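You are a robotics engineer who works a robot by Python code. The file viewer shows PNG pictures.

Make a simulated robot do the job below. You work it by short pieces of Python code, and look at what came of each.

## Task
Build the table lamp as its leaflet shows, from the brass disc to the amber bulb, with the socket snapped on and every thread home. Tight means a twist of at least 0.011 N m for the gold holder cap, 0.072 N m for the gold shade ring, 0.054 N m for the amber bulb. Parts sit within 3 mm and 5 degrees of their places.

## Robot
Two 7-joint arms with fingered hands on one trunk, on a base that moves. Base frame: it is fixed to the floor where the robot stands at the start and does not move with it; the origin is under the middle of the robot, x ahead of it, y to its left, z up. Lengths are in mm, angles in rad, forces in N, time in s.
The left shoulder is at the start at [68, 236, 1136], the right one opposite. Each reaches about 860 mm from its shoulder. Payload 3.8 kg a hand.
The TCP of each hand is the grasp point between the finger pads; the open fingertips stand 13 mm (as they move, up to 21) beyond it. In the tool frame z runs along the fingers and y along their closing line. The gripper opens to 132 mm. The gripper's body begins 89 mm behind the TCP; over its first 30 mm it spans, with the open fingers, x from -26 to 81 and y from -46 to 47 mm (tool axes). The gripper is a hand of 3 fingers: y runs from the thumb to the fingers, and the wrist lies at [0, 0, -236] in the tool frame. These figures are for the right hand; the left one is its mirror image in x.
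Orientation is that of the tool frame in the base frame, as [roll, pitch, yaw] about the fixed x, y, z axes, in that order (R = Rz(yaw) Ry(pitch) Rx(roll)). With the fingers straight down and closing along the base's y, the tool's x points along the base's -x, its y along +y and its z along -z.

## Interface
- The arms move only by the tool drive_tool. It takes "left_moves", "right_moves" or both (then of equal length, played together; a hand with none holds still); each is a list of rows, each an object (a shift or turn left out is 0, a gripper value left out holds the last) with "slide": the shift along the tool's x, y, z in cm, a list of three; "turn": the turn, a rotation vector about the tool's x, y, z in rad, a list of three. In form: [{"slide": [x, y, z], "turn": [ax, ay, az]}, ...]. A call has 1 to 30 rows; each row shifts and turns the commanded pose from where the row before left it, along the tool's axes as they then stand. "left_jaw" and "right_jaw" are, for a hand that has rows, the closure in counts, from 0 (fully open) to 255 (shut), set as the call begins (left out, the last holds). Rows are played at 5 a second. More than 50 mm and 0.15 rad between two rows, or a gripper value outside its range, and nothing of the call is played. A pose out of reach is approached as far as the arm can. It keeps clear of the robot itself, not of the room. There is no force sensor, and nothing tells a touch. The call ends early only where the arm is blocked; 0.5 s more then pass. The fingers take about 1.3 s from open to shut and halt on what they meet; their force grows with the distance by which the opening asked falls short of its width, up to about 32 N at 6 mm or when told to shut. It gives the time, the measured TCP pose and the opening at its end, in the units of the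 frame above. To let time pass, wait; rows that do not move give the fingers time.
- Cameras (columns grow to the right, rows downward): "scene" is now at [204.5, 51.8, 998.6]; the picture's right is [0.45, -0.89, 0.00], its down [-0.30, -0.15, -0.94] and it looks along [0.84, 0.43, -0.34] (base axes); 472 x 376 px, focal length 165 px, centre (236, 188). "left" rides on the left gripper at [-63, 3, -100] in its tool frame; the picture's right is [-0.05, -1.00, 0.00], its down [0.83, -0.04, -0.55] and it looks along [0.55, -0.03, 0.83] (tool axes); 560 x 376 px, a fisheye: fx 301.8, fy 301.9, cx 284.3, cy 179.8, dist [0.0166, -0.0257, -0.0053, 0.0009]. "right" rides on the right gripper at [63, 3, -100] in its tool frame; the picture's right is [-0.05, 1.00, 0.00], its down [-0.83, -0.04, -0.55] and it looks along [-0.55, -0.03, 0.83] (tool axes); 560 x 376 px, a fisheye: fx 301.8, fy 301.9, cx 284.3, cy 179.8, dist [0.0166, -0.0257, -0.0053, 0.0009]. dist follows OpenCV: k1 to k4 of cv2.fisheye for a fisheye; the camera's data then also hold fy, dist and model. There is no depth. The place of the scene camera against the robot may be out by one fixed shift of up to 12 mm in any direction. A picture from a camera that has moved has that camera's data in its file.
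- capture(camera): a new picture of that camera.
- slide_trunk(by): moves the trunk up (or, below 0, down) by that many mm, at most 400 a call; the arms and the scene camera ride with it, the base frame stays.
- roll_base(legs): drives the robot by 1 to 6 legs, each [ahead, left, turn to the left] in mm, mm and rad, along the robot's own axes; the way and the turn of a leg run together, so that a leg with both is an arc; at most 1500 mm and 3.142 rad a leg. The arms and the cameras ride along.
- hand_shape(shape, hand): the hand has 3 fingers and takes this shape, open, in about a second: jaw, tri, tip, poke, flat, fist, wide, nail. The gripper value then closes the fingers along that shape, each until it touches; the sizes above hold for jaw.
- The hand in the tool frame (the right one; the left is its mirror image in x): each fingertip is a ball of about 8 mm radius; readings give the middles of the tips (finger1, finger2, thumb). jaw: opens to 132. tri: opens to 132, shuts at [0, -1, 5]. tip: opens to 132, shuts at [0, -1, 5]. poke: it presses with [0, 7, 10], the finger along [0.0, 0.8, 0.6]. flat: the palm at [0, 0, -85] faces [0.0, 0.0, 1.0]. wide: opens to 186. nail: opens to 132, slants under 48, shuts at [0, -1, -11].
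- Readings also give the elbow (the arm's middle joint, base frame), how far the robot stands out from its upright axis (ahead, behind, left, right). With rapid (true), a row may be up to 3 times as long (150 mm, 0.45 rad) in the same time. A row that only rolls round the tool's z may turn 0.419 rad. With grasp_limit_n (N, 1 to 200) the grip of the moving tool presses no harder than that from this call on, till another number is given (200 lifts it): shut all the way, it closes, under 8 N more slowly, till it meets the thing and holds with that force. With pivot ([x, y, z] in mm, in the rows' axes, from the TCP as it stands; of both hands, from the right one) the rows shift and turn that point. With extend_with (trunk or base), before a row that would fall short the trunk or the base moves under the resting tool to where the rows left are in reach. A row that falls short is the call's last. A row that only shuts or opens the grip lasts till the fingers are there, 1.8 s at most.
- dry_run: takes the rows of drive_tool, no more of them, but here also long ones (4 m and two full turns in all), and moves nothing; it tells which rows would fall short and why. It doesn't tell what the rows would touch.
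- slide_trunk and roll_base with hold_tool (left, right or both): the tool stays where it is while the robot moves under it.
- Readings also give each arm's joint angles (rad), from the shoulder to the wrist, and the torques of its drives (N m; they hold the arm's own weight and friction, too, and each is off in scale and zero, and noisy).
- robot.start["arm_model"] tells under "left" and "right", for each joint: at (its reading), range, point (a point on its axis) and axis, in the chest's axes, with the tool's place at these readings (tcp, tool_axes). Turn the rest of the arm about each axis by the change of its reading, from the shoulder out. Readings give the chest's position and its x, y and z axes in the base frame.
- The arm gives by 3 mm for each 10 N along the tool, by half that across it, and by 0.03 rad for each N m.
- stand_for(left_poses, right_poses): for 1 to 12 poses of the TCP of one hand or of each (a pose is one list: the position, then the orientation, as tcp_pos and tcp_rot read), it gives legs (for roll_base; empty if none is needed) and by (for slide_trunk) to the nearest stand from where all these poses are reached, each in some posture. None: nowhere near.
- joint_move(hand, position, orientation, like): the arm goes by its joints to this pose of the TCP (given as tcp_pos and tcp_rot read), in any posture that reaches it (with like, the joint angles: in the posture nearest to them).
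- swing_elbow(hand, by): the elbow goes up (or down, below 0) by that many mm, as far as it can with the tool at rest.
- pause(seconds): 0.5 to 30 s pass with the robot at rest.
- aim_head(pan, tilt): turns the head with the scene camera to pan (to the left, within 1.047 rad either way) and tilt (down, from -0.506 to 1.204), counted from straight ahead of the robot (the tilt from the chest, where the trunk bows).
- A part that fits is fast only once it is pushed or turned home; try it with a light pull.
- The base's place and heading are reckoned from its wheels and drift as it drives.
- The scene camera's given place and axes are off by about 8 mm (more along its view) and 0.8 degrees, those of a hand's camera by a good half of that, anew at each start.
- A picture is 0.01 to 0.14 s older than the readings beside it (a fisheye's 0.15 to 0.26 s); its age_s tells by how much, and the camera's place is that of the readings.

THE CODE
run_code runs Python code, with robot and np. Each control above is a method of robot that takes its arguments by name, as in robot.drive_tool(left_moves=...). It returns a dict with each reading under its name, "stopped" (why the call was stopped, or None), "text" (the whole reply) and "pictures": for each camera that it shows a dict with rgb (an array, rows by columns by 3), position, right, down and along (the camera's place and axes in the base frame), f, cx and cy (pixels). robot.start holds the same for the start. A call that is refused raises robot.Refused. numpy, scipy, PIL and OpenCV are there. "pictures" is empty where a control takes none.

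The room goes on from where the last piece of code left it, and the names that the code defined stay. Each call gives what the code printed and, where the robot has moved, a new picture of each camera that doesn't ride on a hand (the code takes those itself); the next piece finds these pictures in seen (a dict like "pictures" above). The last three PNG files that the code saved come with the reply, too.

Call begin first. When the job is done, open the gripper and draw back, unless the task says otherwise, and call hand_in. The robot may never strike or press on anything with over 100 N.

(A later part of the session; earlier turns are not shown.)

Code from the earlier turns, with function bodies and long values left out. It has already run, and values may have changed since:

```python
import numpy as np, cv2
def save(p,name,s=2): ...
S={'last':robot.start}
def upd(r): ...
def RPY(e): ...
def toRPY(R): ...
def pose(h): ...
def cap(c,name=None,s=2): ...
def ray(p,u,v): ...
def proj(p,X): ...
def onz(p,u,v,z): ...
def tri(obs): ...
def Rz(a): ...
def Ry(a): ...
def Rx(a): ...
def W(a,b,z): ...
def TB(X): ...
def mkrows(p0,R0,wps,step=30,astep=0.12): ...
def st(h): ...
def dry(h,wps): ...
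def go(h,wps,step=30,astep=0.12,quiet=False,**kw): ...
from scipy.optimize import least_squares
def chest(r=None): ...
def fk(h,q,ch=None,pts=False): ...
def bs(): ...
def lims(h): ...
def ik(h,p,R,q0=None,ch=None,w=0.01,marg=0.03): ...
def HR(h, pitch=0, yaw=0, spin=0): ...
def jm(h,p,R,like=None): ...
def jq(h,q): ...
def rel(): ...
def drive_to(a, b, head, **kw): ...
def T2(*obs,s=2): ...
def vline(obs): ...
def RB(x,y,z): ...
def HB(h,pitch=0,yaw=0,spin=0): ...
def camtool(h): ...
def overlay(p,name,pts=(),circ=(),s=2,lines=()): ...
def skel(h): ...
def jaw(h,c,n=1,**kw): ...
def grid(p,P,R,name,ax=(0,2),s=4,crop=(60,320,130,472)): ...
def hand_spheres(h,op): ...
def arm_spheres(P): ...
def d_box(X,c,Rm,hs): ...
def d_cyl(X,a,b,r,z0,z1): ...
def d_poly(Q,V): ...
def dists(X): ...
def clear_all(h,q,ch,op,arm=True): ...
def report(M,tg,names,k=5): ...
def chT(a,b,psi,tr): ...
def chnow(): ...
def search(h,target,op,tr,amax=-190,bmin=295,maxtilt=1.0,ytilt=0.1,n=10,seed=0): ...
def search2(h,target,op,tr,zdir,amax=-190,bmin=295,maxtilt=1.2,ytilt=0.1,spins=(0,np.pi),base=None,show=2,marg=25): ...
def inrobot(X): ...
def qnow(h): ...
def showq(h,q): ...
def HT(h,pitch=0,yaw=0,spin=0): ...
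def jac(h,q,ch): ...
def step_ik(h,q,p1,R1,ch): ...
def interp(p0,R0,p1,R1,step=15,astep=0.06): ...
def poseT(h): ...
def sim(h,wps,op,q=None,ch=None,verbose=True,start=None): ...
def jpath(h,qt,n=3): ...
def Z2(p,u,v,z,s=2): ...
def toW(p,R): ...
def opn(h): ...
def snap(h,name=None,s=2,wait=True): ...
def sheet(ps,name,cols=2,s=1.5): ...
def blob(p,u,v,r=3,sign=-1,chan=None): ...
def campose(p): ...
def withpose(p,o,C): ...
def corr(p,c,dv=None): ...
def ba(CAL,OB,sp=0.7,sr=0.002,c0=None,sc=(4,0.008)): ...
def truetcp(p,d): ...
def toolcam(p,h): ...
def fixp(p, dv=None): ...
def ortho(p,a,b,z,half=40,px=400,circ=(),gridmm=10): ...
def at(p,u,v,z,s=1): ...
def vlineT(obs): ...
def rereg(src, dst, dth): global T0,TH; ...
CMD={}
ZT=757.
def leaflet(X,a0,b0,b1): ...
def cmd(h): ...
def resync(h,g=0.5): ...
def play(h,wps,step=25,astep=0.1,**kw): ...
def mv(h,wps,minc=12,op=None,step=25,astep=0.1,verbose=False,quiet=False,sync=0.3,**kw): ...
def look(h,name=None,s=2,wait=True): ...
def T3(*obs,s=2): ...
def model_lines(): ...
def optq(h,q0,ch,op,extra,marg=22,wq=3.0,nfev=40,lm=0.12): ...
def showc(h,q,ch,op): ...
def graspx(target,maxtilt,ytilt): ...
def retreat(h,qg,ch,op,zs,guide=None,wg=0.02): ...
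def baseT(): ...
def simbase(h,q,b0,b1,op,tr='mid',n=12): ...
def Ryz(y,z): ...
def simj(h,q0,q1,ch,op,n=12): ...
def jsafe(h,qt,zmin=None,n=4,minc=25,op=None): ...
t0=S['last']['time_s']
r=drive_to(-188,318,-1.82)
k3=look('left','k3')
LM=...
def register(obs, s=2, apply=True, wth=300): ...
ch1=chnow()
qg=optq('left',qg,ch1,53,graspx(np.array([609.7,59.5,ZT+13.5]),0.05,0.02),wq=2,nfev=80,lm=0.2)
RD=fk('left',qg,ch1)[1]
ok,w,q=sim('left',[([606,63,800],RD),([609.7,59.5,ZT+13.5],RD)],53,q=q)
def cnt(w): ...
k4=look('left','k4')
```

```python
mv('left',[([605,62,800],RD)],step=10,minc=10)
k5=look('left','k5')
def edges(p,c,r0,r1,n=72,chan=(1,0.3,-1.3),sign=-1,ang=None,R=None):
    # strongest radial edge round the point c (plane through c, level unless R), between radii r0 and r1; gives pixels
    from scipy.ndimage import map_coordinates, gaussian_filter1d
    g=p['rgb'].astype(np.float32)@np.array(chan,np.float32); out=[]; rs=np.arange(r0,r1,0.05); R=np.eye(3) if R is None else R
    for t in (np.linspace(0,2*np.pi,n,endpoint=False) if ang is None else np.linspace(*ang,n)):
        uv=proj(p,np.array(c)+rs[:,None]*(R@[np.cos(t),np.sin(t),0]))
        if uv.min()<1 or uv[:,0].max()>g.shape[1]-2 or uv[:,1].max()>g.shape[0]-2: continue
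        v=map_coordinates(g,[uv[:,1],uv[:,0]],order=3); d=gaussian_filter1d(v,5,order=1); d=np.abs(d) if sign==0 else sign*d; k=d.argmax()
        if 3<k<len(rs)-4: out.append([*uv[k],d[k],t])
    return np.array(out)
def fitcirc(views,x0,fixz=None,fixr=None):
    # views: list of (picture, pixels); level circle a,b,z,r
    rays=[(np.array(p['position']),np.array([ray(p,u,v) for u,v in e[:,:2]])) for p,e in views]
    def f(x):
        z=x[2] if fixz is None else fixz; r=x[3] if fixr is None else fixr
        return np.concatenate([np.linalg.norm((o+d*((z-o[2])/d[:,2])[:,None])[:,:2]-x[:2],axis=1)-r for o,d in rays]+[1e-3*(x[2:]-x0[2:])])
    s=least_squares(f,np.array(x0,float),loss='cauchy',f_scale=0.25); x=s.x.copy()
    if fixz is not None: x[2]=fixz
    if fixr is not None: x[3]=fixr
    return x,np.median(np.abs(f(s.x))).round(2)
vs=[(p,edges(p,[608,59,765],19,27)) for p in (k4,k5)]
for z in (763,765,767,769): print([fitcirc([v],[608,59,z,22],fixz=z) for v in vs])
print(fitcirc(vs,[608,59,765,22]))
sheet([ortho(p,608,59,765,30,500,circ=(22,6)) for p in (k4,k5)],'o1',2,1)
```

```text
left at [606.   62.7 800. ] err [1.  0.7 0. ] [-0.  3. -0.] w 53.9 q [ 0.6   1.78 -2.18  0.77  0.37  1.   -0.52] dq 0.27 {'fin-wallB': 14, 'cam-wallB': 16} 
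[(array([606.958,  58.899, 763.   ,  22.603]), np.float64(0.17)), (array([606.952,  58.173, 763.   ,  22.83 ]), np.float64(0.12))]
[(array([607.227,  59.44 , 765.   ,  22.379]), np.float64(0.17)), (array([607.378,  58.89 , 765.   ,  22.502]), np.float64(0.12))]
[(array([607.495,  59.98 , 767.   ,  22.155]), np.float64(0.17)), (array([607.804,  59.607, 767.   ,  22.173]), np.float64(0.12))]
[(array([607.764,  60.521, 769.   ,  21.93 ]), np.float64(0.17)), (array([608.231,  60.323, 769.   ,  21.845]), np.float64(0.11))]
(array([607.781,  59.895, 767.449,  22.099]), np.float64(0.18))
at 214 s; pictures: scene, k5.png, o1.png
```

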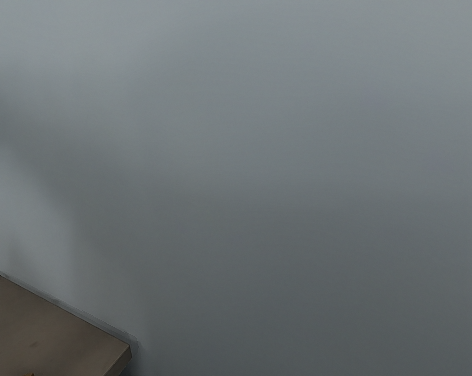

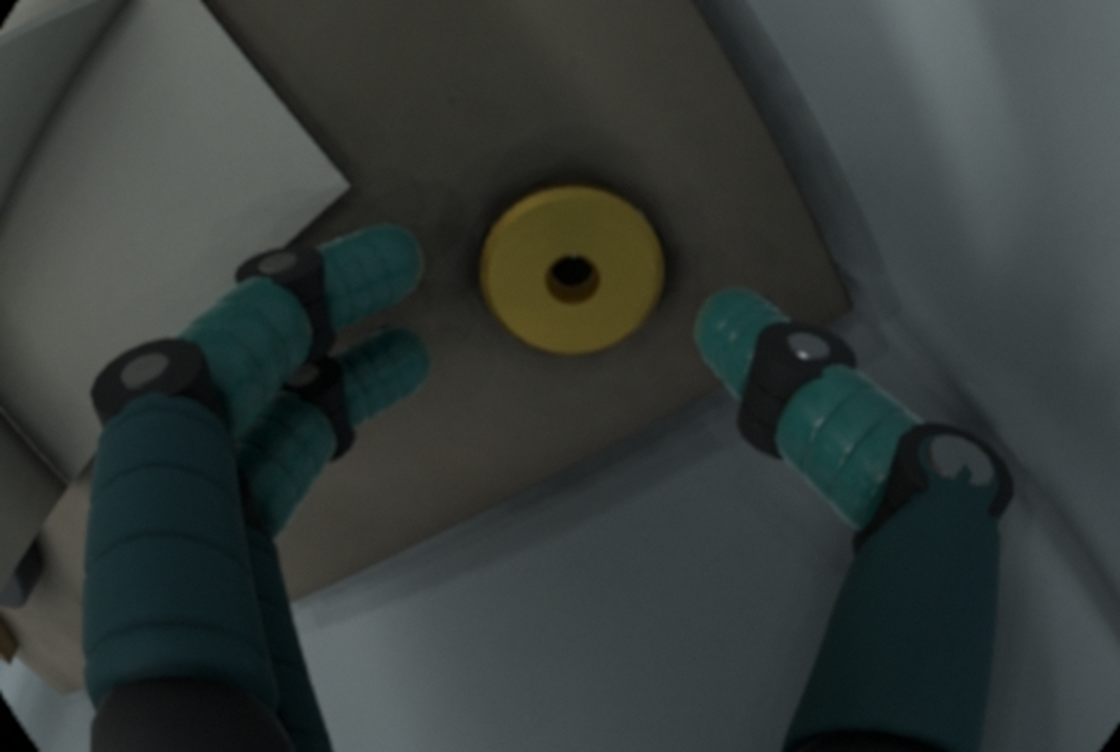

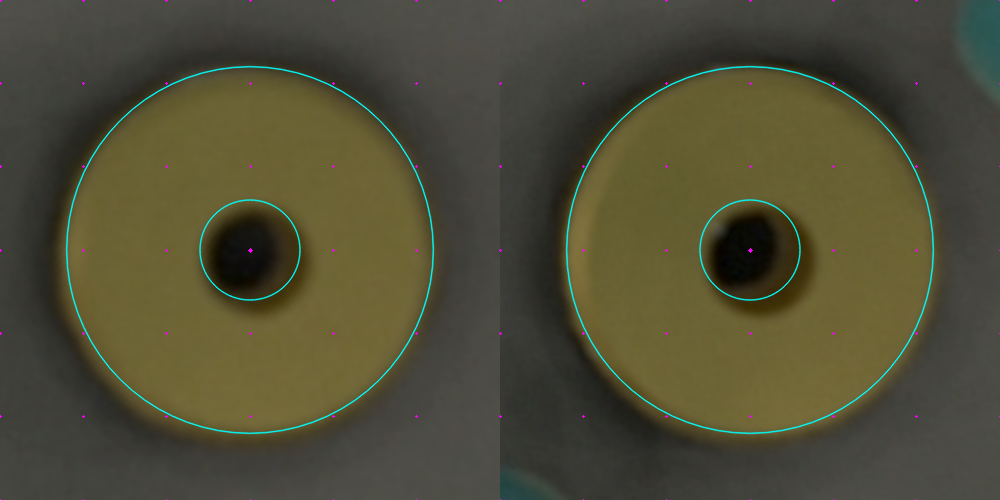

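```python
mv('left',[([607.7,59.3,785],RD)],step=8,minc=7,sync=0.5)
mv('left',[([607.7,59.3,772],RD)],step=4,minc=7,sync=0)
k6=look('left','k6'); print(poseT('left')[0],S['last']['left_fingertips'],S['last']['left_joint torques'])
print(fitcirc([(k6,edges(k6,[608,59,766],19,27))],[608,59,766,22],fixr=22.1))
```

```text
left at [606.8  61.2 784.9] err [-0.9  1.9 -0.1] [ 1.  2. -0.] w 53.9 q [ 0.56  1.72 -2.17  0.71  0.41  1.02 -0.52] dq 0.01 {'fin-wallB': 13, 'fore-three': 14} 
left at [608.1  59.4 775.7] err [0.4 0.1 3.7] [ 1.  2. -0.] w 54.6 q [ 0.53  1.68 -2.16  0.66  0.44  1.03 -0.52] dq 0.01 {'fin-wallR': 11, 'fin-wallB': 12} 
[607.999  59.509 775.5  ] [[-11.9, 34.8, 4.6], [11.8, 34.5, 5.3], [-0.6, -35.6, 3.9]] [-0.39, 14.12, -1.7, -4.3, -0.08, -0.33, -0.1]
(array([606.763,  60.124, 767.32 ,  22.1  ]), np.float64(0.15))
at 216 s; pictures: scene, k6.png
```

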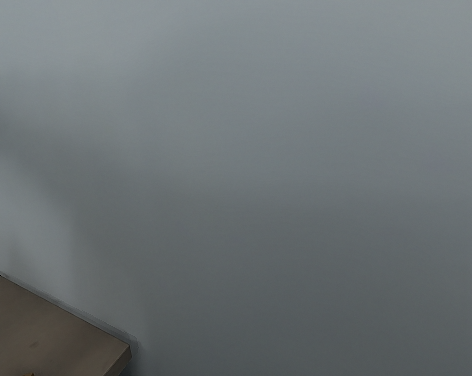

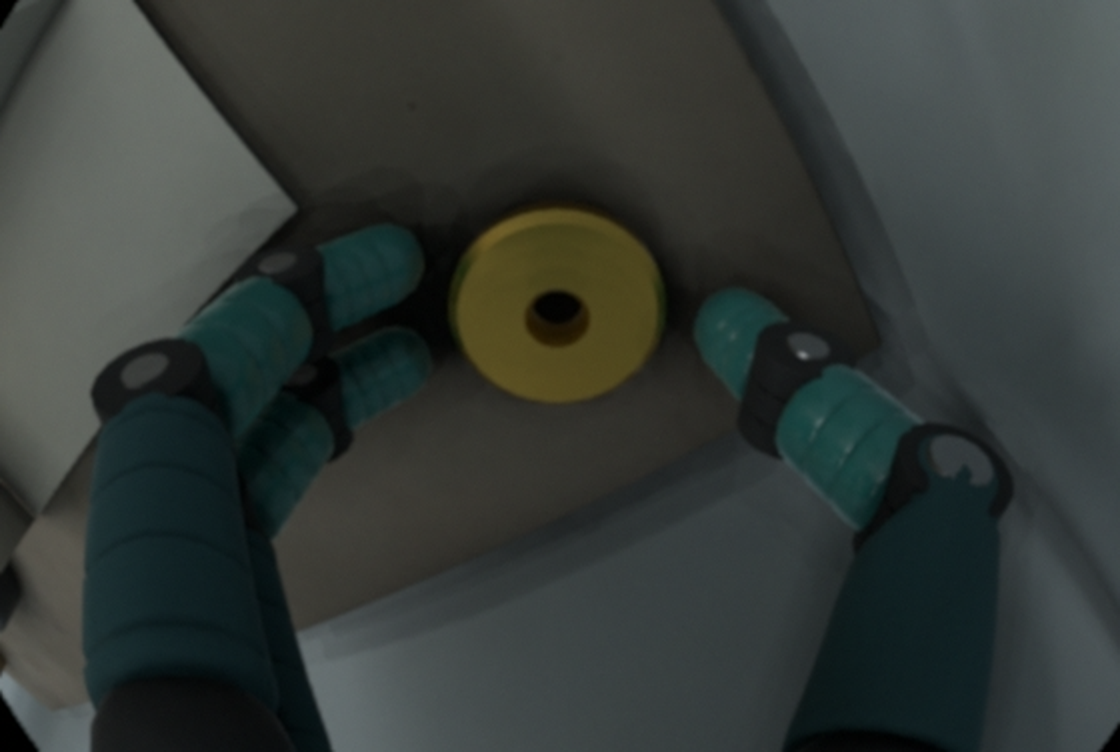

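```python
mv('left',[([607.2,59.6,775.3],RD)],step=4,minc=7,sync=0)
r=jaw('left',255,grasp_limit_n=12); print(r['left_grip_width'],r['left_fingertips'],poseT('left')[0])
k7=look('left','k7')
mv('left',[([606,61,795],RD)],step=5,minc=7)
k8=look('left','k8'); print(S['last']['left_grip_width'],S['last']['left_fingertips'])
sheet([k7,k8],'o1',2,1.5)
```

```text
left at [606.7  59.5 775.6] err [-0.5 -0.1  0.3] [ 1.  5. -0.] w 53.8 q [ 0.54  1.69 -2.16  0.68  0.43  1.02 -0.52] dq 0.01 {'fin-wallB': 11, 'cam-wallB': 13} 
35.4 [[-12.0, 25.3, 5.3], [12.1, 25.7, 5.6], [0.4, -26.9, 4.0]] [606.328  58.583 775.5  ]
left at [604.6  59.  794.7] err [-1.4 -2.  -0.3] [ 2.  1. -0.] w 15.6 q [ 0.59  1.76 -2.16  0.74  0.37  1.01 -0.51] dq 0.01 {'cam-wallB': 14, 'box-wallR': 15} 
0.1 [[-11.8, 6.2, 6.0], [12.6, 8.5, 5.0], [0.0, -8.6, 3.8]]
at 220 s; pictures: scene, k7.png, k8.png, o1.png
```

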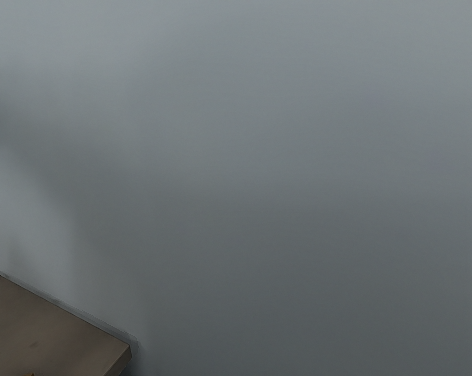

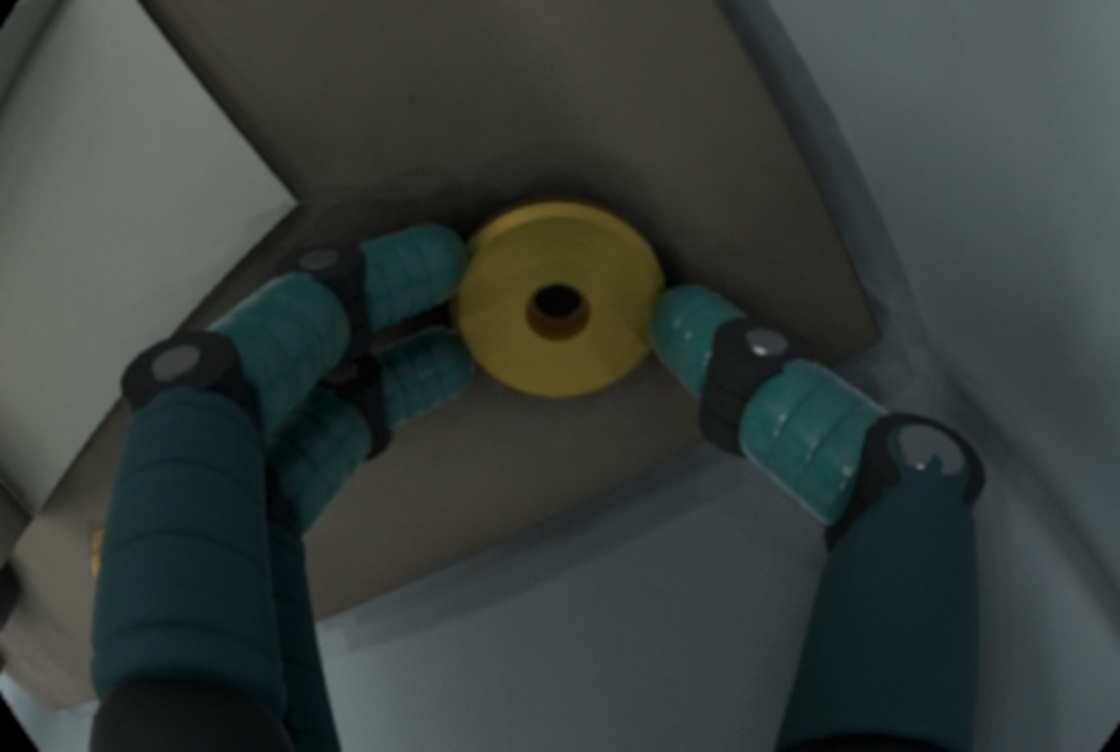

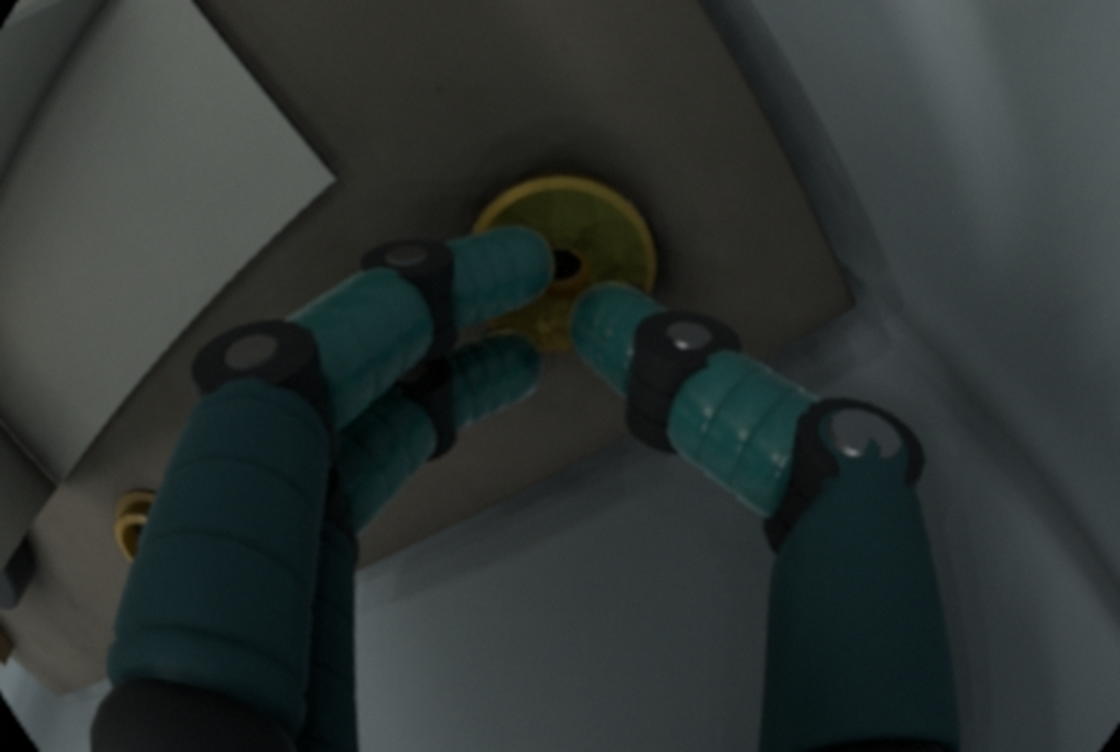

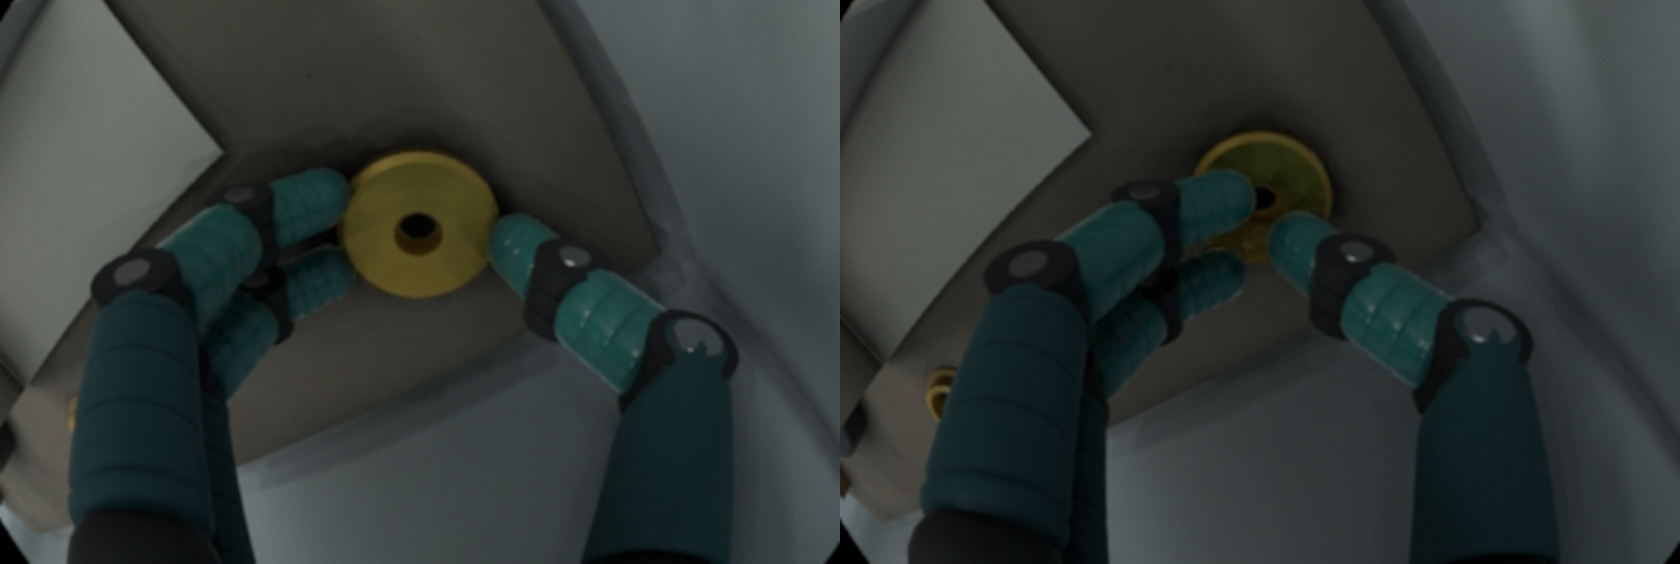

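```python
print('corner',T3((k4,791,241),(k5,851,305),(k6,881,345),(k8,854,303)))
print('plate',T3((k4,423,147),(k5,350,186),(k6,298,208),(k8,335,180)))
print('stain',T3((k4,497,88),(k6,411,104),(k8,438,88)))
def crop(p,u0,v0,w,h,s=8,gam=0.6):
    im=np.ascontiguousarray(p['rgb'][v0:v0+h,u0:u0+w]); im=cv2.resize(im,None,fx=s,fy=s,interpolation=cv2.INTER_CUBIC); return np.clip(255*(im/255.)**gam,0,255).astype(np.uint8)
sheet([crop(k6,180,85,220,130,4),crop(k7,180,85,220,130,4)],'o1',2,1)
for p in (k4,k5,k6):
    e=edges(p,[607,60,768],4.5,8,chan=(1,1,0),sign=1); print(fitcirc([(p,e)],[607,60,768,6],fixz=768))
```

```text
corner (array([665.885,   6.262, 761.15 ]), [0.2, 0.8, 0.4, 0.7])
plate (array([577.684, 108.965, 766.757]), [0.2, 0.6, 0.4, 0.8])
stain (array([608.784, 110.149, 765.607]), [0.1, 0.4, 0.4])
(array([607.034,  58.983, 768.   ,   6.208]), np.float64(0.07))
(array([607.189,  58.773, 768.   ,   6.313]), np.float64(0.07))
(array([606.088,  59.151, 768.   ,   6.413]), np.float64(0.09))
at 220 s; pictures: o1.png
```

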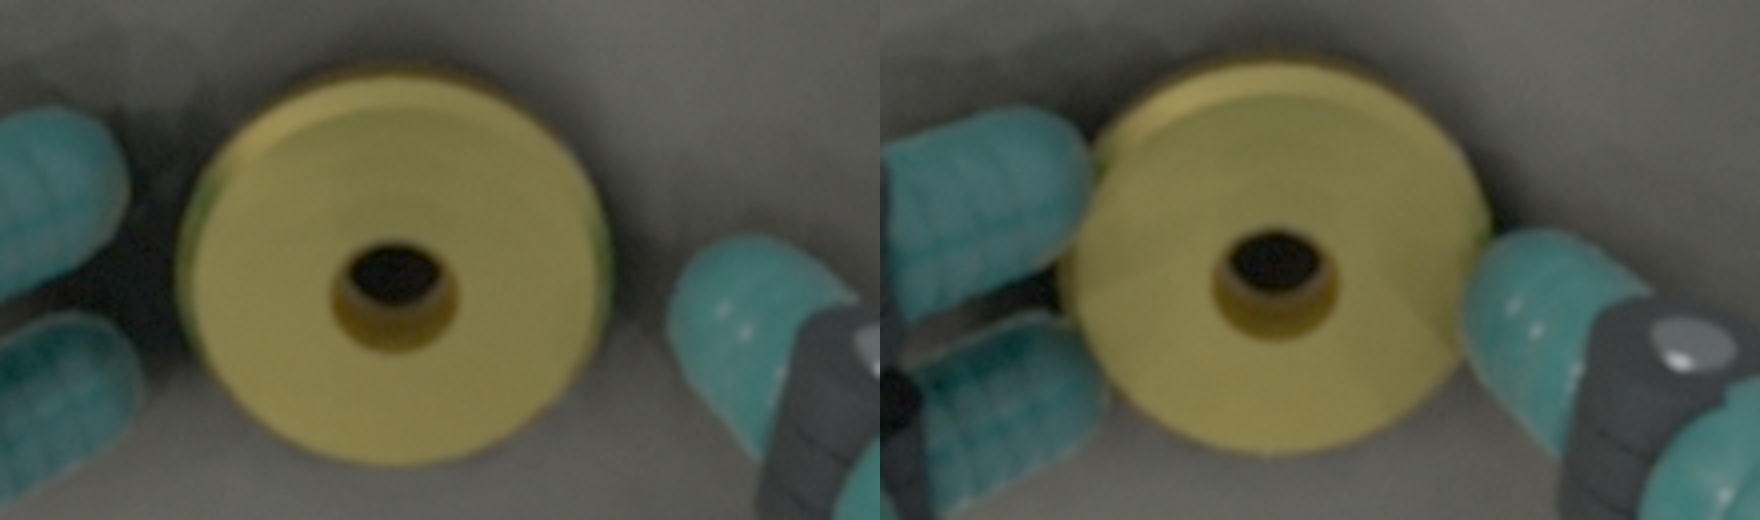

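```python
_hs=hand_spheres
SHAPE={'left':'jaw','right':'jaw'}
def hand_spheres(h,op):
    Sp,tags=_hs(h,op)
    if SHAPE[h]=='nail' and op<70:
        k=0
        ky=np.interp(op,[0,24,50],[52,60,64]); my=np.interp(op,[0,24,50],[28,40,54])
        for x,s in [(12,1),(-12,1),(0,-1)]:
            P=[np.array([x,s*30,-95.]),np.array([x,s*ky,-50]),np.array([x,s*my,-19]),np.array([x,s*(op/2+8),-10.5])]
            for i in range(3):
                for t in (0,0.33,0.66) if i==0 else (0,0.5):
                    Sp[k,:3]=P[i]*(1-t)+P[i+1]*t; k+=1
            Sp[k,:3]=P[3]; k+=1
    return Sp,tags
ZT=762.
print('open fully'); sim('left',[([588,76,830],RD)],132)
SHAPE['left']='nail'
for a,b in [(606.5,59.5),(598,66),(590,68)]:
    print(a,b); sim('left',[([a,b,762],RD)],50)
SHAPE['left']='jaw'
```

```text
open fully
 -> [588.  76. 830.] err 0.0 q [ 0.71  1.95 -2.14  1.    0.18  0.91 -0.49] lim 0.43 elb [ 321.  110. 1215.] {'tip-wallB': 7, 'fin-wallB': 8, 'fin-wallR': 12, 'tip-wallR': 13}
606.5 59.5
 -> [606.  60. 762.] err 0.0 q [ 0.52  1.66 -2.15  0.67  0.45  1.   -0.52] lim 0.41 elb [ 329.   95. 1126.] {'fin-wallB': 8, 'fin-wallR': 9, 'fore-three': 14, 'cam-wallB': 14}
598 66
 -> [598.  66. 762.] err 0.0 q [ 0.56  1.72 -2.15  0.79  0.41  0.93 -0.54] lim 0.41 elb [ 328.   93. 1143.] {'fore-three': 6, 'fin-wallR': 16, 'fin-wallB': 17, 'fin-table': 19}
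590 68
 -> [590.  68. 762.] err 0.0 q [ 0.6   1.76 -2.15  0.87  0.37  0.88 -0.54] lim 0.41 elb [ 327.   93. 1155.] {'fore-three': 5, 'fin-wallR': 18, 'fin-three_pl': 19, 'fin-table': 19}
at 220 s; pictures: none, as the robot has not moved
```

```python
def shape(h,s):
    r=upd(robot.hand_shape(shape=s,hand=h)); SHAPE[h]=s; return r
Rs=Rz(-0.2)@RD
sim('left',[([598,70,830],RD),([584,84,850],Rs)],20); q_=sim('left',[([598,70,830],RD),([584,84,850],Rs)],20,verbose=False)[2]; showc('left',q_,chnow(),132)
for rz in (0,0.2,-0.2):
  for P_ in ([584,84,850],[582,80,835],[590,88,860]):
    q_=sim('left',[(P_,Rz(rz)@RD)],20,verbose=False)[2]; showc('left',q_,chnow(),132)
```

```text
-> [598.  70. 830.] err 0.0 q [ 0.68  1.9  -2.15  0.9   0.24  0.97 -0.5 ] lim 0.42 elb [ 324.  104. 1201.] {'cam-wallB': 17, 'box-wallR': 19, 'wrist-wallR': 20, 'body-wallR': 21}
 -> [584.  84. 850.] err 0.0 q [ 0.71  2.03 -2.11  1.07  0.14  0.9  -0.69] lim 0.45 elb [ 317.  120. 1237.] {'ring-three': 14, 'wrist-three': 18, 'cam-wallB': 26, 'body-three': 26}
[584.  84. 850.] q [ 0.71  2.03 -2.11  1.07  0.14  0.9  -0.69] z [ 0.05  0.02 -1.  ] y [-0.66  0.75 -0.02] elb [ 317.  120. 1237.] wr [ 572.   80. 1086.] {'ring-three': 14, 'wrist-three': 18, 'fin-wallR': 21, 'tip-wallR': 22}
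[584.  84. 850.] q [ 0.71  2.02 -2.11  1.06  0.12  0.91 -0.48] z [ 0.04  0.03 -1.  ] y [-0.8   0.6  -0.02] elb [ 318.  119. 1235.] wr [ 573.   77. 1086.] {'ring-three': 16, 'wrist-three': 20, 'tip-wallB': 24, 'fin-wallB': 24}
[582.  80. 835.] q [ 0.72  1.99 -2.12  1.05  0.14  0.89 -0.48] z [ 0.04  0.03 -1.  ] y [-0.8   0.6  -0.02] elb [ 319.  115. 1227.] wr [ 571.   73. 1071.] {'wrist-three': 15, 'ring-three': 18, 'tip-wallB': 26, 'fin-wallB': 26}
[590.  88. 860.] q [ 0.7   2.02 -2.12  1.02  0.15  0.95 -0.5 ] z [ 0.04  0.03 -1.  ] y [-0.8   0.6  -0.02] elb [ 318.  119. 1236.] wr [ 579.   81. 1096.] {'tip-wallB': 18, 'fin-wallB': 18, 'ring-three': 19, 'body-three': 25}
[584.  84. 850.] q [ 0.72  2.02 -2.12  1.04  0.12  0.93 -0.27] z [ 0.04  0.04 -1.  ] y [-0.9   0.43 -0.02] elb [ 318.  118. 1233.] wr [ 575.   75. 1086.] {'tip-wallB': 16, 'fin-wallB': 16, 'ring-three': 17, 'wrist-three': 22}
[582.  80. 835.] q [ 0.73  1.99 -2.13  1.04  0.13  0.9  -0.27] z [ 0.04  0.04 -1.  ] y [-0.9   0.43 -0.02] elb [ 320.  114. 1224.] wr [ 573.   71. 1071.] {'wrist-three': 17, 'tip-wallB': 18, 'fin-wallB': 18, 'ring-three': 19}
[590.  88. 860.] q [ 0.7   2.02 -2.13  1.01  0.15  0.96 -0.29] z [ 0.04  0.04 -1.  ] y [-0.9   0.43 -0.02] elb [ 318.  118. 1233.] wr [ 581.   79. 1096.] {'tip-wallB': 10, 'fin-wallB': 10, 'ring-three': 20, 'body-three': 25}
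[584.  84. 850.] q [ 0.7   2.03 -2.1   1.07  0.14  0.9  -0.69] z [ 0.05  0.02 -1.  ] y [-0.66  0.75 -0.02] elb [ 317.  120. 1237.] wr [ 572.   80. 1086.] {'ring-three': 14, 'wrist-three': 18, 'fin-wallR': 21, 'tip-wallR': 22}
[582.  80. 835.] q [ 0.71  2.   -2.11  1.07  0.15  0.87 -0.69] z [ 0.05  0.02 -1.  ] y [-0.66  0.75 -0.02] elb [ 319.  115. 1228.] wr [ 570.   76. 1071.] {'wrist-three': 13, 'ring-three': 16, 'fin-wallR': 17, 'tip-wallR': 18}
[590.  88. 860.] q [ 0.69  2.03 -2.11  1.04  0.17  0.94 -0.71] z [ 0.05  0.02 -1.  ] y [-0.66  0.75 -0.02] elb [ 317.  120. 1237.] wr [ 578.   84. 1096.] {'ring-three': 17, 'cam-wallB': 20, 'fin-wallR': 25, 'tip-wallR': 26}
at 220 s; pictures: none, as the robot has not moved
```

```python
mv('left',[([598,70,830],RD),([585,83,850],RD)],step=12,op=20)
shape('left','nail')
for c_ in (150,156,160):
    r=jaw('left',c_,grasp_limit_n=200); print(c_,r['left_grip_width'],r['left_fingertips'])
mv('left',[([600,66,815],RD),([605,61,785],RD)],step=10,minc=6,sync=0.5)
k9=look('left','k9')
print(fitcirc([(k9,edges(k9,[607,59,767],19,27))],[607,59,767,22],fixr=22.1),S['last']['left_fingertips'])
```

```text
left at [586.5  80.9 851.5] err [ 1.5 -2.1  1.5] [-1.  0. -0.] w 0.1 q [ 0.68  2.02 -2.09  1.04  0.14  0.93 -0.48] dq 0.03 {'ring-three': 19, 'wrist-three': 24} 
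150 54.3 [[-11.8, 34.9, -6.4], [12.2, 35.1, -6.7], [-0.6, -35.9, -7.5]]
156 52.1 [[-12.4, 30.1, -7.9], [12.1, 30.4, -7.8], [-0.3, -28.6, -10.1]]
160 49.7 [[-11.4, 31.9, -9.8], [12.2, 32.0, -9.8], [-0.2, -33.3, -11.4]]
left at [606.1  59.2 785.3] err [ 1.1 -1.8  0.3] [1. 2. 1.] w 49.7 q [ 0.55  1.74 -2.13  0.74  0.38  1.   -0.51] dq 0.03 {'fin-wallR': 9, 'fin-wallB': 9} 
(array([607.773,  60.334, 767.583,  22.1  ]), np.float64(0.1)) [[-12.6, 32.6, -9.7], [12.6, 32.8, -10.6], [-0.2, -33.3, -11.4]]
at 229 s; pictures: scene, k9.png
```

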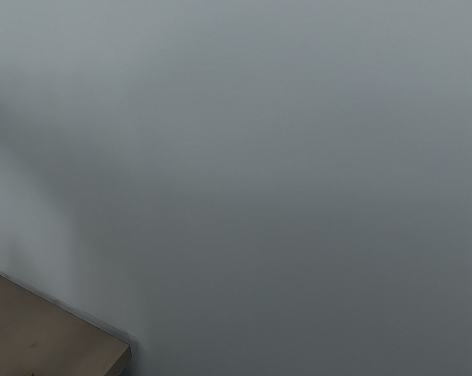

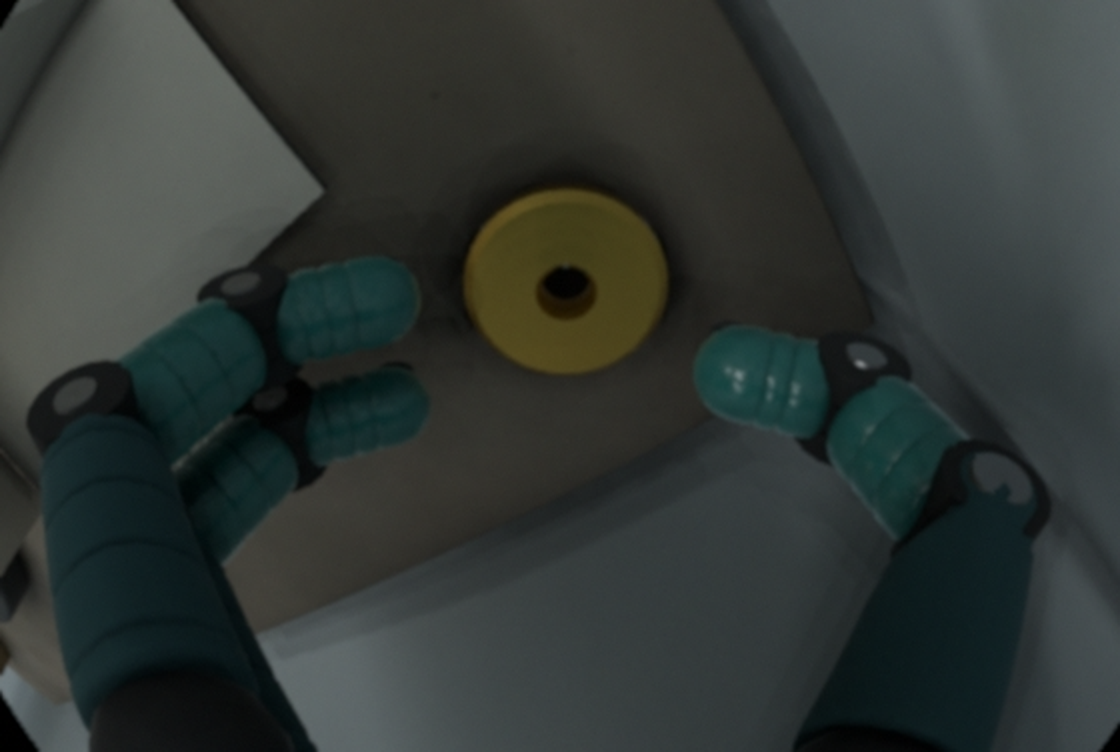

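```python
RD2=Ryz([-0.8,0.6,0.012],[0.005,0.022,-1]); print(RD2)
mv('left',[([606.8,60.0,775],RD2)],step=5,minc=4,sync=0.5,verbose=True)
def tq(h): return np.array(S['last'][h+'_joint torques'])
for z in (768,765,763,761.5):
    mv('left',[([606.8,60.0,z],RD2)],step=3,minc=4,sync=0); print(tq('left'))
    if poseT('left')[0][2]-z>1.5: break
k10=look('left','k10')
```

```text
[[-0.6   -0.8    0.005]
 [-0.8    0.6    0.022]
 [-0.021  0.009 -1.   ]]
 -> [607.  60. 775.] err 0.1 q [ 0.45  1.65 -2.12  0.59  0.48  1.11 -0.52] lim 0.44 elb [ 331.  101. 1121.] {'fore-three': 5, 'fin-wallB': 6, 'cam-wallB': 9, 'fin-wallR': 10}
left at [605.   61.4 774.1] err [-1.8  1.4 -0.9] [-5. -3. -2.] w 49.7 q [ 0.45  1.66 -2.11  0.61  0.47  1.09 -0.53] dq 0.03 {'fore-three': 5, 'fin-wallB': 7} 
NOT MOVED ok True worst 3.8
 -> [607.  60. 768.] err 0.0 q [ 0.43  1.63 -2.11  0.56  0.49  1.11 -0.51] lim 0.46 elb [ 331.  102. 1114.] {'fore-three': 4, 'fin-wallB': 6, 'cam-wallB': 9, 'fin-wallR': 10}
Traceback (most recent call last):
  File "code68", line 6, in <module>
    mv('left',[([606.8,60.0,z],RD2)],step=3,minc=4,sync=0); print(tq('left'))
    ~~^^^^^^^^^^^^^^^^^^^^^^^^^^^^^^^^^^^^^^^^^^^^^^^^^^^^
  File "code48", line 39, in mv
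    raise RuntimeError('unsafe')
RuntimeError: unsafe
at 230 s; pictures: scene
```

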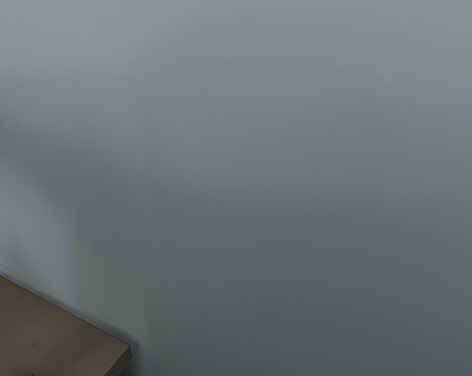

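```python
RD2=Ryz([-0.8,0.6,0.02],[0.008,0.04,-1]); print(RD2)
for z in (772,766,763.5,762,760.5):
    mv('left',[([606.8,60.0,z],RD2)],step=3,minc=4,sync=0); print(tq('left'))
    if poseT('left')[0][2]-z>1.5: break
k10=look('left','k10')
```

```text
[[-0.6   -0.8    0.008]
 [-0.799  0.6    0.04 ]
 [-0.037  0.018 -0.999]]
left at [607.8  60.8 772.5] err [1.  0.8 0.5] [-6.  0. -4.] w 49.7 q [ 0.45  1.64 -2.12  0.57  0.46  1.1  -0.5 ] dq 0.01 {'fin-wallB': 6, 'fore-three': 7} 
[-1.19 18.73 -2.41 -4.16 -0.12  0.12  0.09]
left at [608.   62.1 765.6] err [ 1.2  2.1 -0.4] [-4. -2. -2.] w 49.7 q [ 0.43  1.62 -2.11  0.55  0.47  1.11 -0.5 ] dq 0.01 {'fin-wallB': 5, 'fore-three': 5} 
[-0.73 18.7  -1.91 -4.27  0.05 -0.08 -0.09]
left at [609.3  59.8 764.1] err [ 2.5 -0.2  0.6] [-5. -0. -2.] w 49.7 q [ 0.43  1.61 -2.11  0.53  0.48  1.11 -0.5 ] dq 0.01 {'fin-wallB': 5, 'fore-three': 6} 
[-0.9  18.5  -1.83 -4.29 -0.01  0.04 -0.09]
left at [607.7  60.6 762.4] err [0.9 0.6 0.4] [-5. -0. -2.] w 49.7 q [ 0.42  1.6  -2.11  0.53  0.48  1.11 -0.5 ] dq 0.01 {'fore-three': 5, 'fin-wallB': 5} 
[-0.85 18.45 -1.75 -4.52  0.02 -0.08  0.  ]
left at [606.7  60.1 761.6] err [-0.1  0.1  1.1] [-4. -4. -2.] w 49.7 q [ 0.43  1.61 -2.11  0.54  0.47  1.1  -0.5 ] dq 0.01 {'fin-wallB': 5, 'fore-three': 6} 
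[-0.45 18.66 -2.01 -4.26 -0.16 -0.04 -0.07]
at 234 s; pictures: scene, k10.png
```

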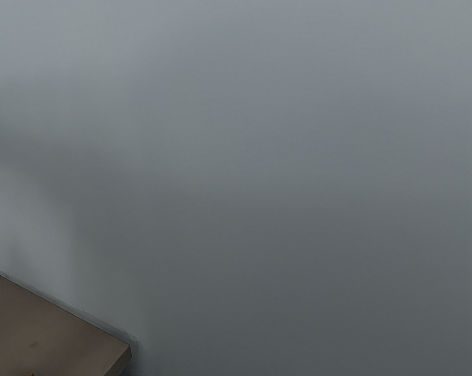

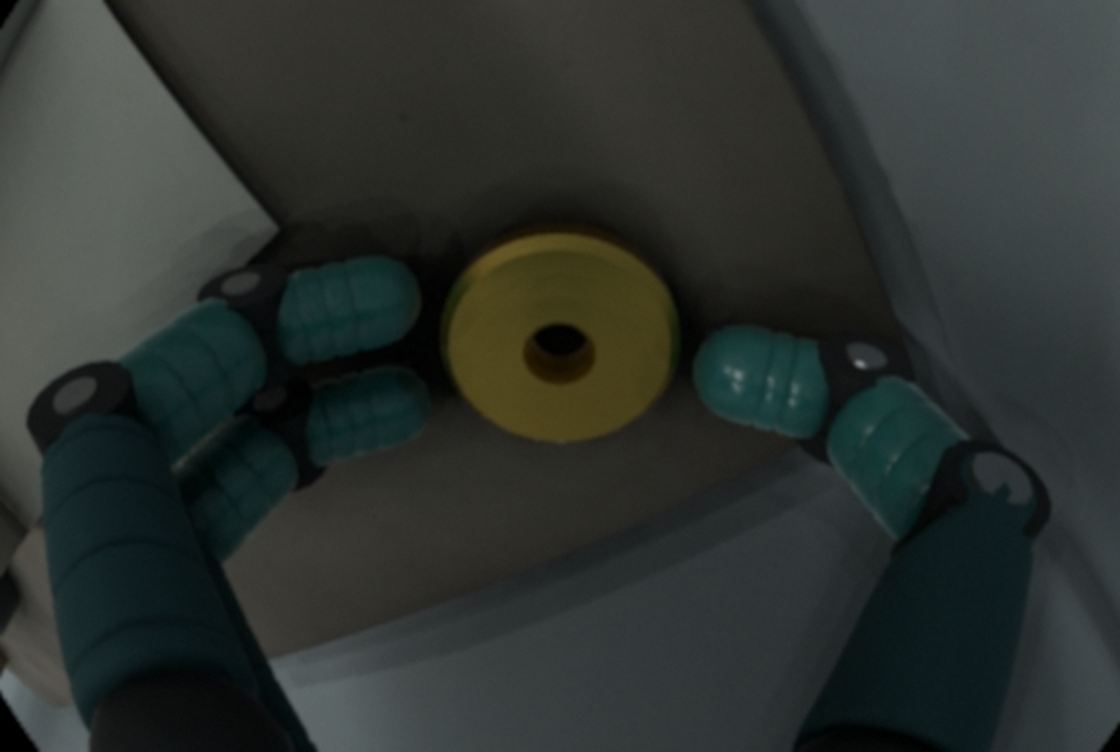

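```python
mv('left',[([606.8,60.0,759],RD2)],step=3,minc=3,sync=0); print(tq('left'))
r=jaw('left',255,grasp_limit_n=5); print(r['left_grip_width'],r['left_fingertips'],poseT('left')[0])
k7=look('left'); print(S['last']['left_grip_width'])
mv('left',[([606.5,60,770],RD2)],step=3,minc=3,sync=0)
k8=look('left'); print(S['last']['left_grip_width'],S['last']['left_fingertips'])
sheet([k7,k8],'o1',2,1.5)
```

```text
left at [607.1  59.8 759.9] err [ 0.3 -0.2  0.9] [-5. -2. -3.] w 49.7 q [ 0.43  1.6  -2.11  0.53  0.48  1.11 -0.5 ] dq 0.01 {'fore-three': 6, 'fin-wallB': 6} 
[-1.11 17.95 -2.17 -3.8  -0.02  0.08 -0.05]
36.7 [[-11.9, 26.3, -10.4], [12.8, 24.9, -11.6], [0.1, -28.0, -11.3]] [607.398  59.601 760.1  ]
36.2
left at [606.6  59.7 768.8] err [ 0.1 -0.3 -1.2] [-4. -1. -2.] w 35.7 q [ 0.44  1.63 -2.11  0.56  0.46  1.11 -0.5 ] dq 0.01 {'fore-three': 7, 'fin-wallB': 7} 
35.7 [[-11.9, 26.3, -10.4], [12.8, 24.9, -11.6], [0.0, -26.8, -12.4]]
at 238 s; pictures: scene, o1.png
```

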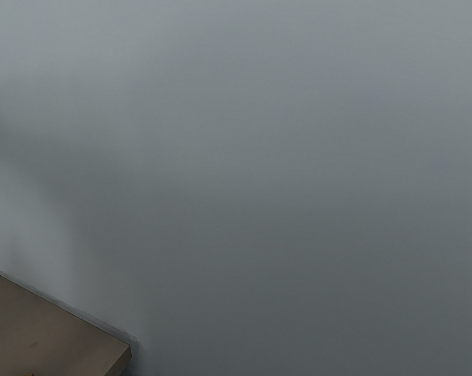

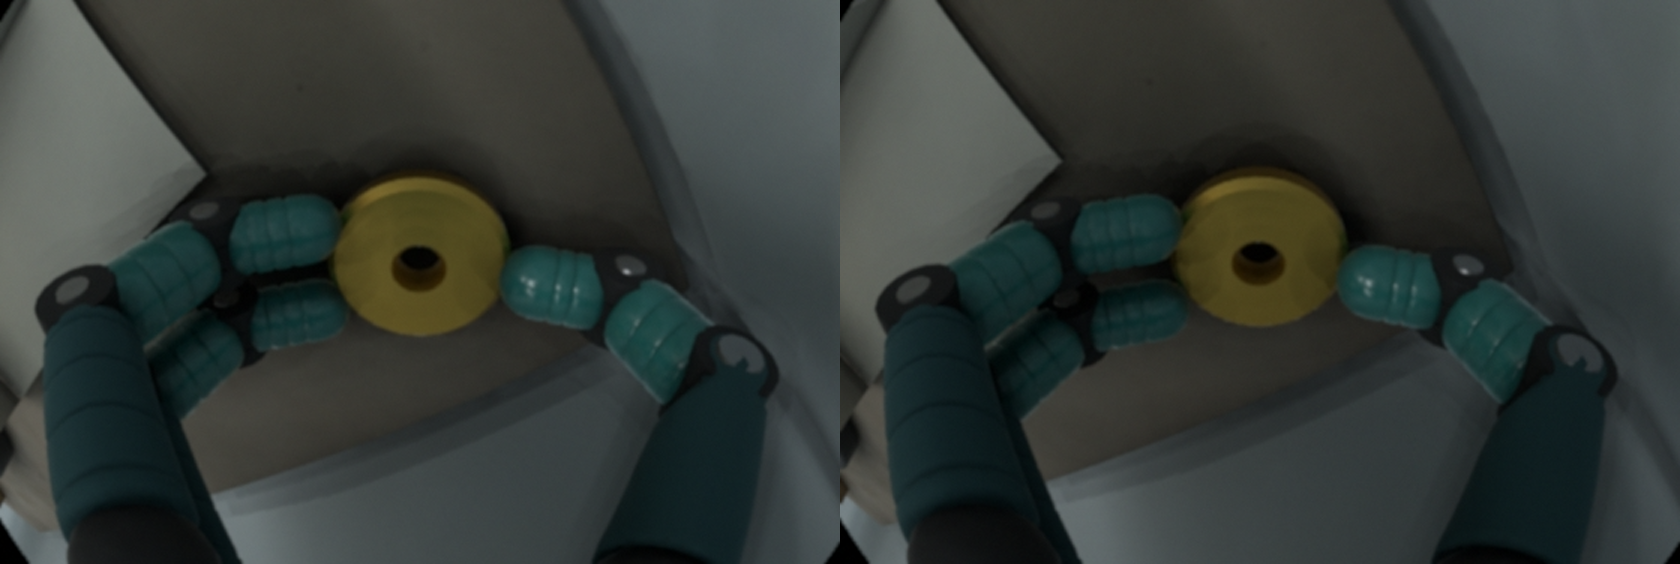

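```python
mv('left',[([606.5,60,761],RD2)],step=3,minc=3,sync=0)
r=jaw('left',160); print(r['left_grip_width'])
RD2=Ryz([-0.8,0.6,0.02],[0.012,0.035,-1])
for z in (758.5,757,755.5,754):
    mv('left',[([606.8,60.0,z],RD2)],step=3,minc=3,sync=0); print(tq('left'),S['last']['left_fingertips'])
    if poseT('left')[0][2]-z>2.2: break
k10=look('left','k10')
print(fitcirc([(k10,edges(k10,[607,59,767],19,25))],[607,59,767,22],fixr=22.1))
```

```text
left at [608.1  59.6 762.6] err [ 1.6 -0.4  1.6] [-4. -4. -3.] w 35.8 q [ 0.42  1.6  -2.1   0.52  0.47  1.11 -0.5 ] dq 0.01 {'fore-three': 6, 'fin-wallB': 7} 
49.5
left at [607.5  60.8 759.6] err [0.7 0.8 1.1] [-1.  4. -0.] w 49.2 q [ 0.41  1.6  -2.09  0.52  0.48  1.11 -0.5 ] dq 0.02 {'fore-three': 4, 'fin-wallB': 5} 
[-1.39 17.74 -1.71 -4.99 -0.05  0.07  0.02] [[-12.5, 32.3, -10.0], [11.9, 31.6, -9.2], [0.6, -33.9, -10.2]]
left at [607.1  59.9 758.4] err [ 0.3 -0.1  1.4] [ 2.  3. -2.] w 49.1 q [ 0.41  1.59 -2.09  0.52  0.48  1.11 -0.49] dq 0.02 {'fore-three': 5, 'fin-wallB': 6} 
[-0.63 16.6  -1.4  -4.41  0.12  0.   -0.11] [[-12.5, 32.3, -10.0], [11.9, 31.6, -9.2], [0.6, -33.9, -10.2]]
left at [607.3  59.9 758.1] err [ 0.5 -0.1  2.6] [-2.  2. -4.] w 49.3 q [ 0.41  1.59 -2.09  0.51  0.48  1.12 -0.49] dq 0.02 {'fore-three': 5, 'fin-wallB': 5} 
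[-1.05 15.22 -1.49 -3.82  0.02 -0.18  0.02] [[-12.5, 32.3, -10.0], [11.9, 33.0, -10.4], [0.6, -33.9, -10.2]]
(array([606.627,  60.213, 767.121,  22.1  ]), np.float64(0.11))
at 242 s; pictures: scene, k10.png
```

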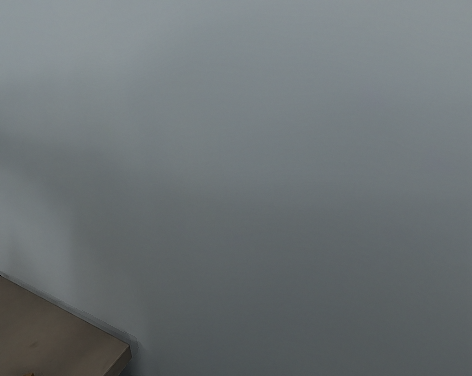

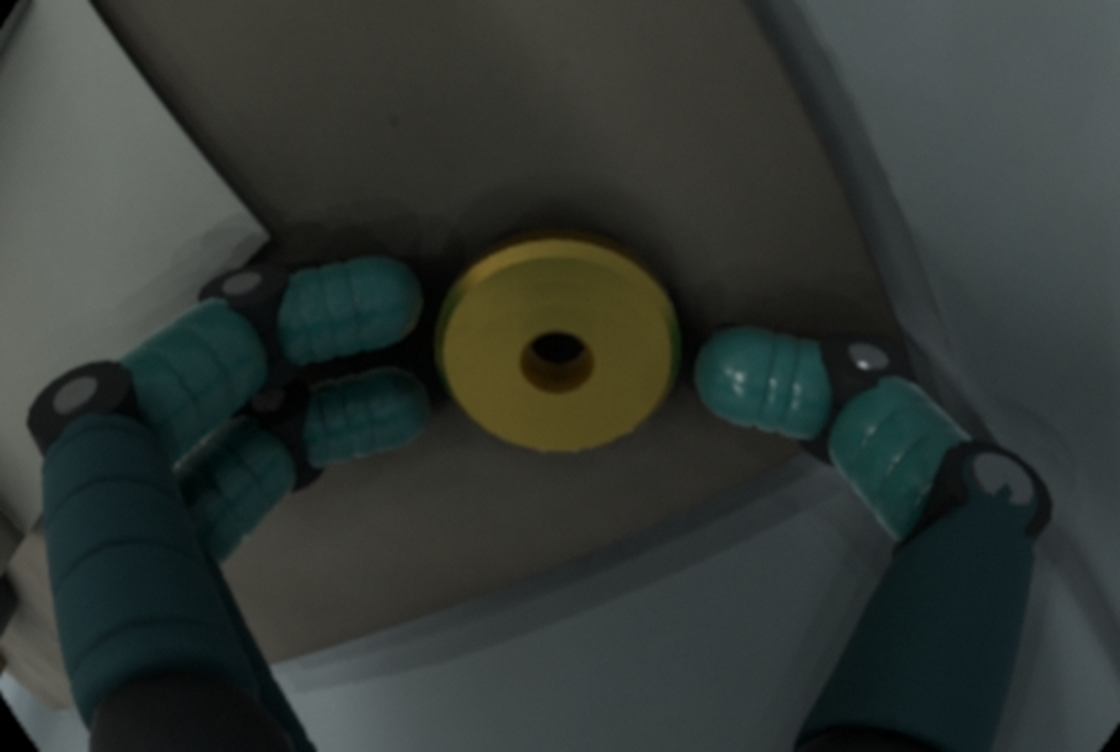

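```python
r=jaw('left',255,grasp_limit_n=6); print(r['left_grip_width'],r['left_fingertips'],poseT('left')[0])
k7=look('left'); print(S['last']['left_grip_width'])
mv('left',[([606.5,60,770],RD2)],step=3,minc=3,sync=0)
k8=look('left'); print(S['last']['left_grip_width'],S['last']['left_fingertips'])
upd(robot.pause(seconds=3)); k9=look('left'); print(S['last']['left_grip_width'],S['last']['left_fingertips'])
sheet([crop(k,150,80,260,170,2) for k in (k7,k8,k9)],'o1',3,1)
```

```text
38.7 [[-12.2, 26.9, -10.3], [12.2, 26.0, -11.2], [-0.1, -28.2, -12.4]] [607.522  59.981 757.4  ]
37.8
left at [608.7  59.4 771.2] err [ 2.2 -0.6  1.2] [ 2. -5. -3.] w 36.4 q [ 0.44  1.64 -2.1   0.57  0.44  1.09 -0.5 ] dq 0.01 {'fin-wallB': 7, 'fore-three': 7} 
36.4 [[-11.5, 25.7, -11.2], [11.9, 26.5, -11.1], [0.7, -27.9, -11.5]]
36.6 [[-11.5, 25.7, -11.2], [11.9, 26.5, -11.1], [0.7, -27.9, -11.5]]
at 248 s; pictures: scene, o1.png
```

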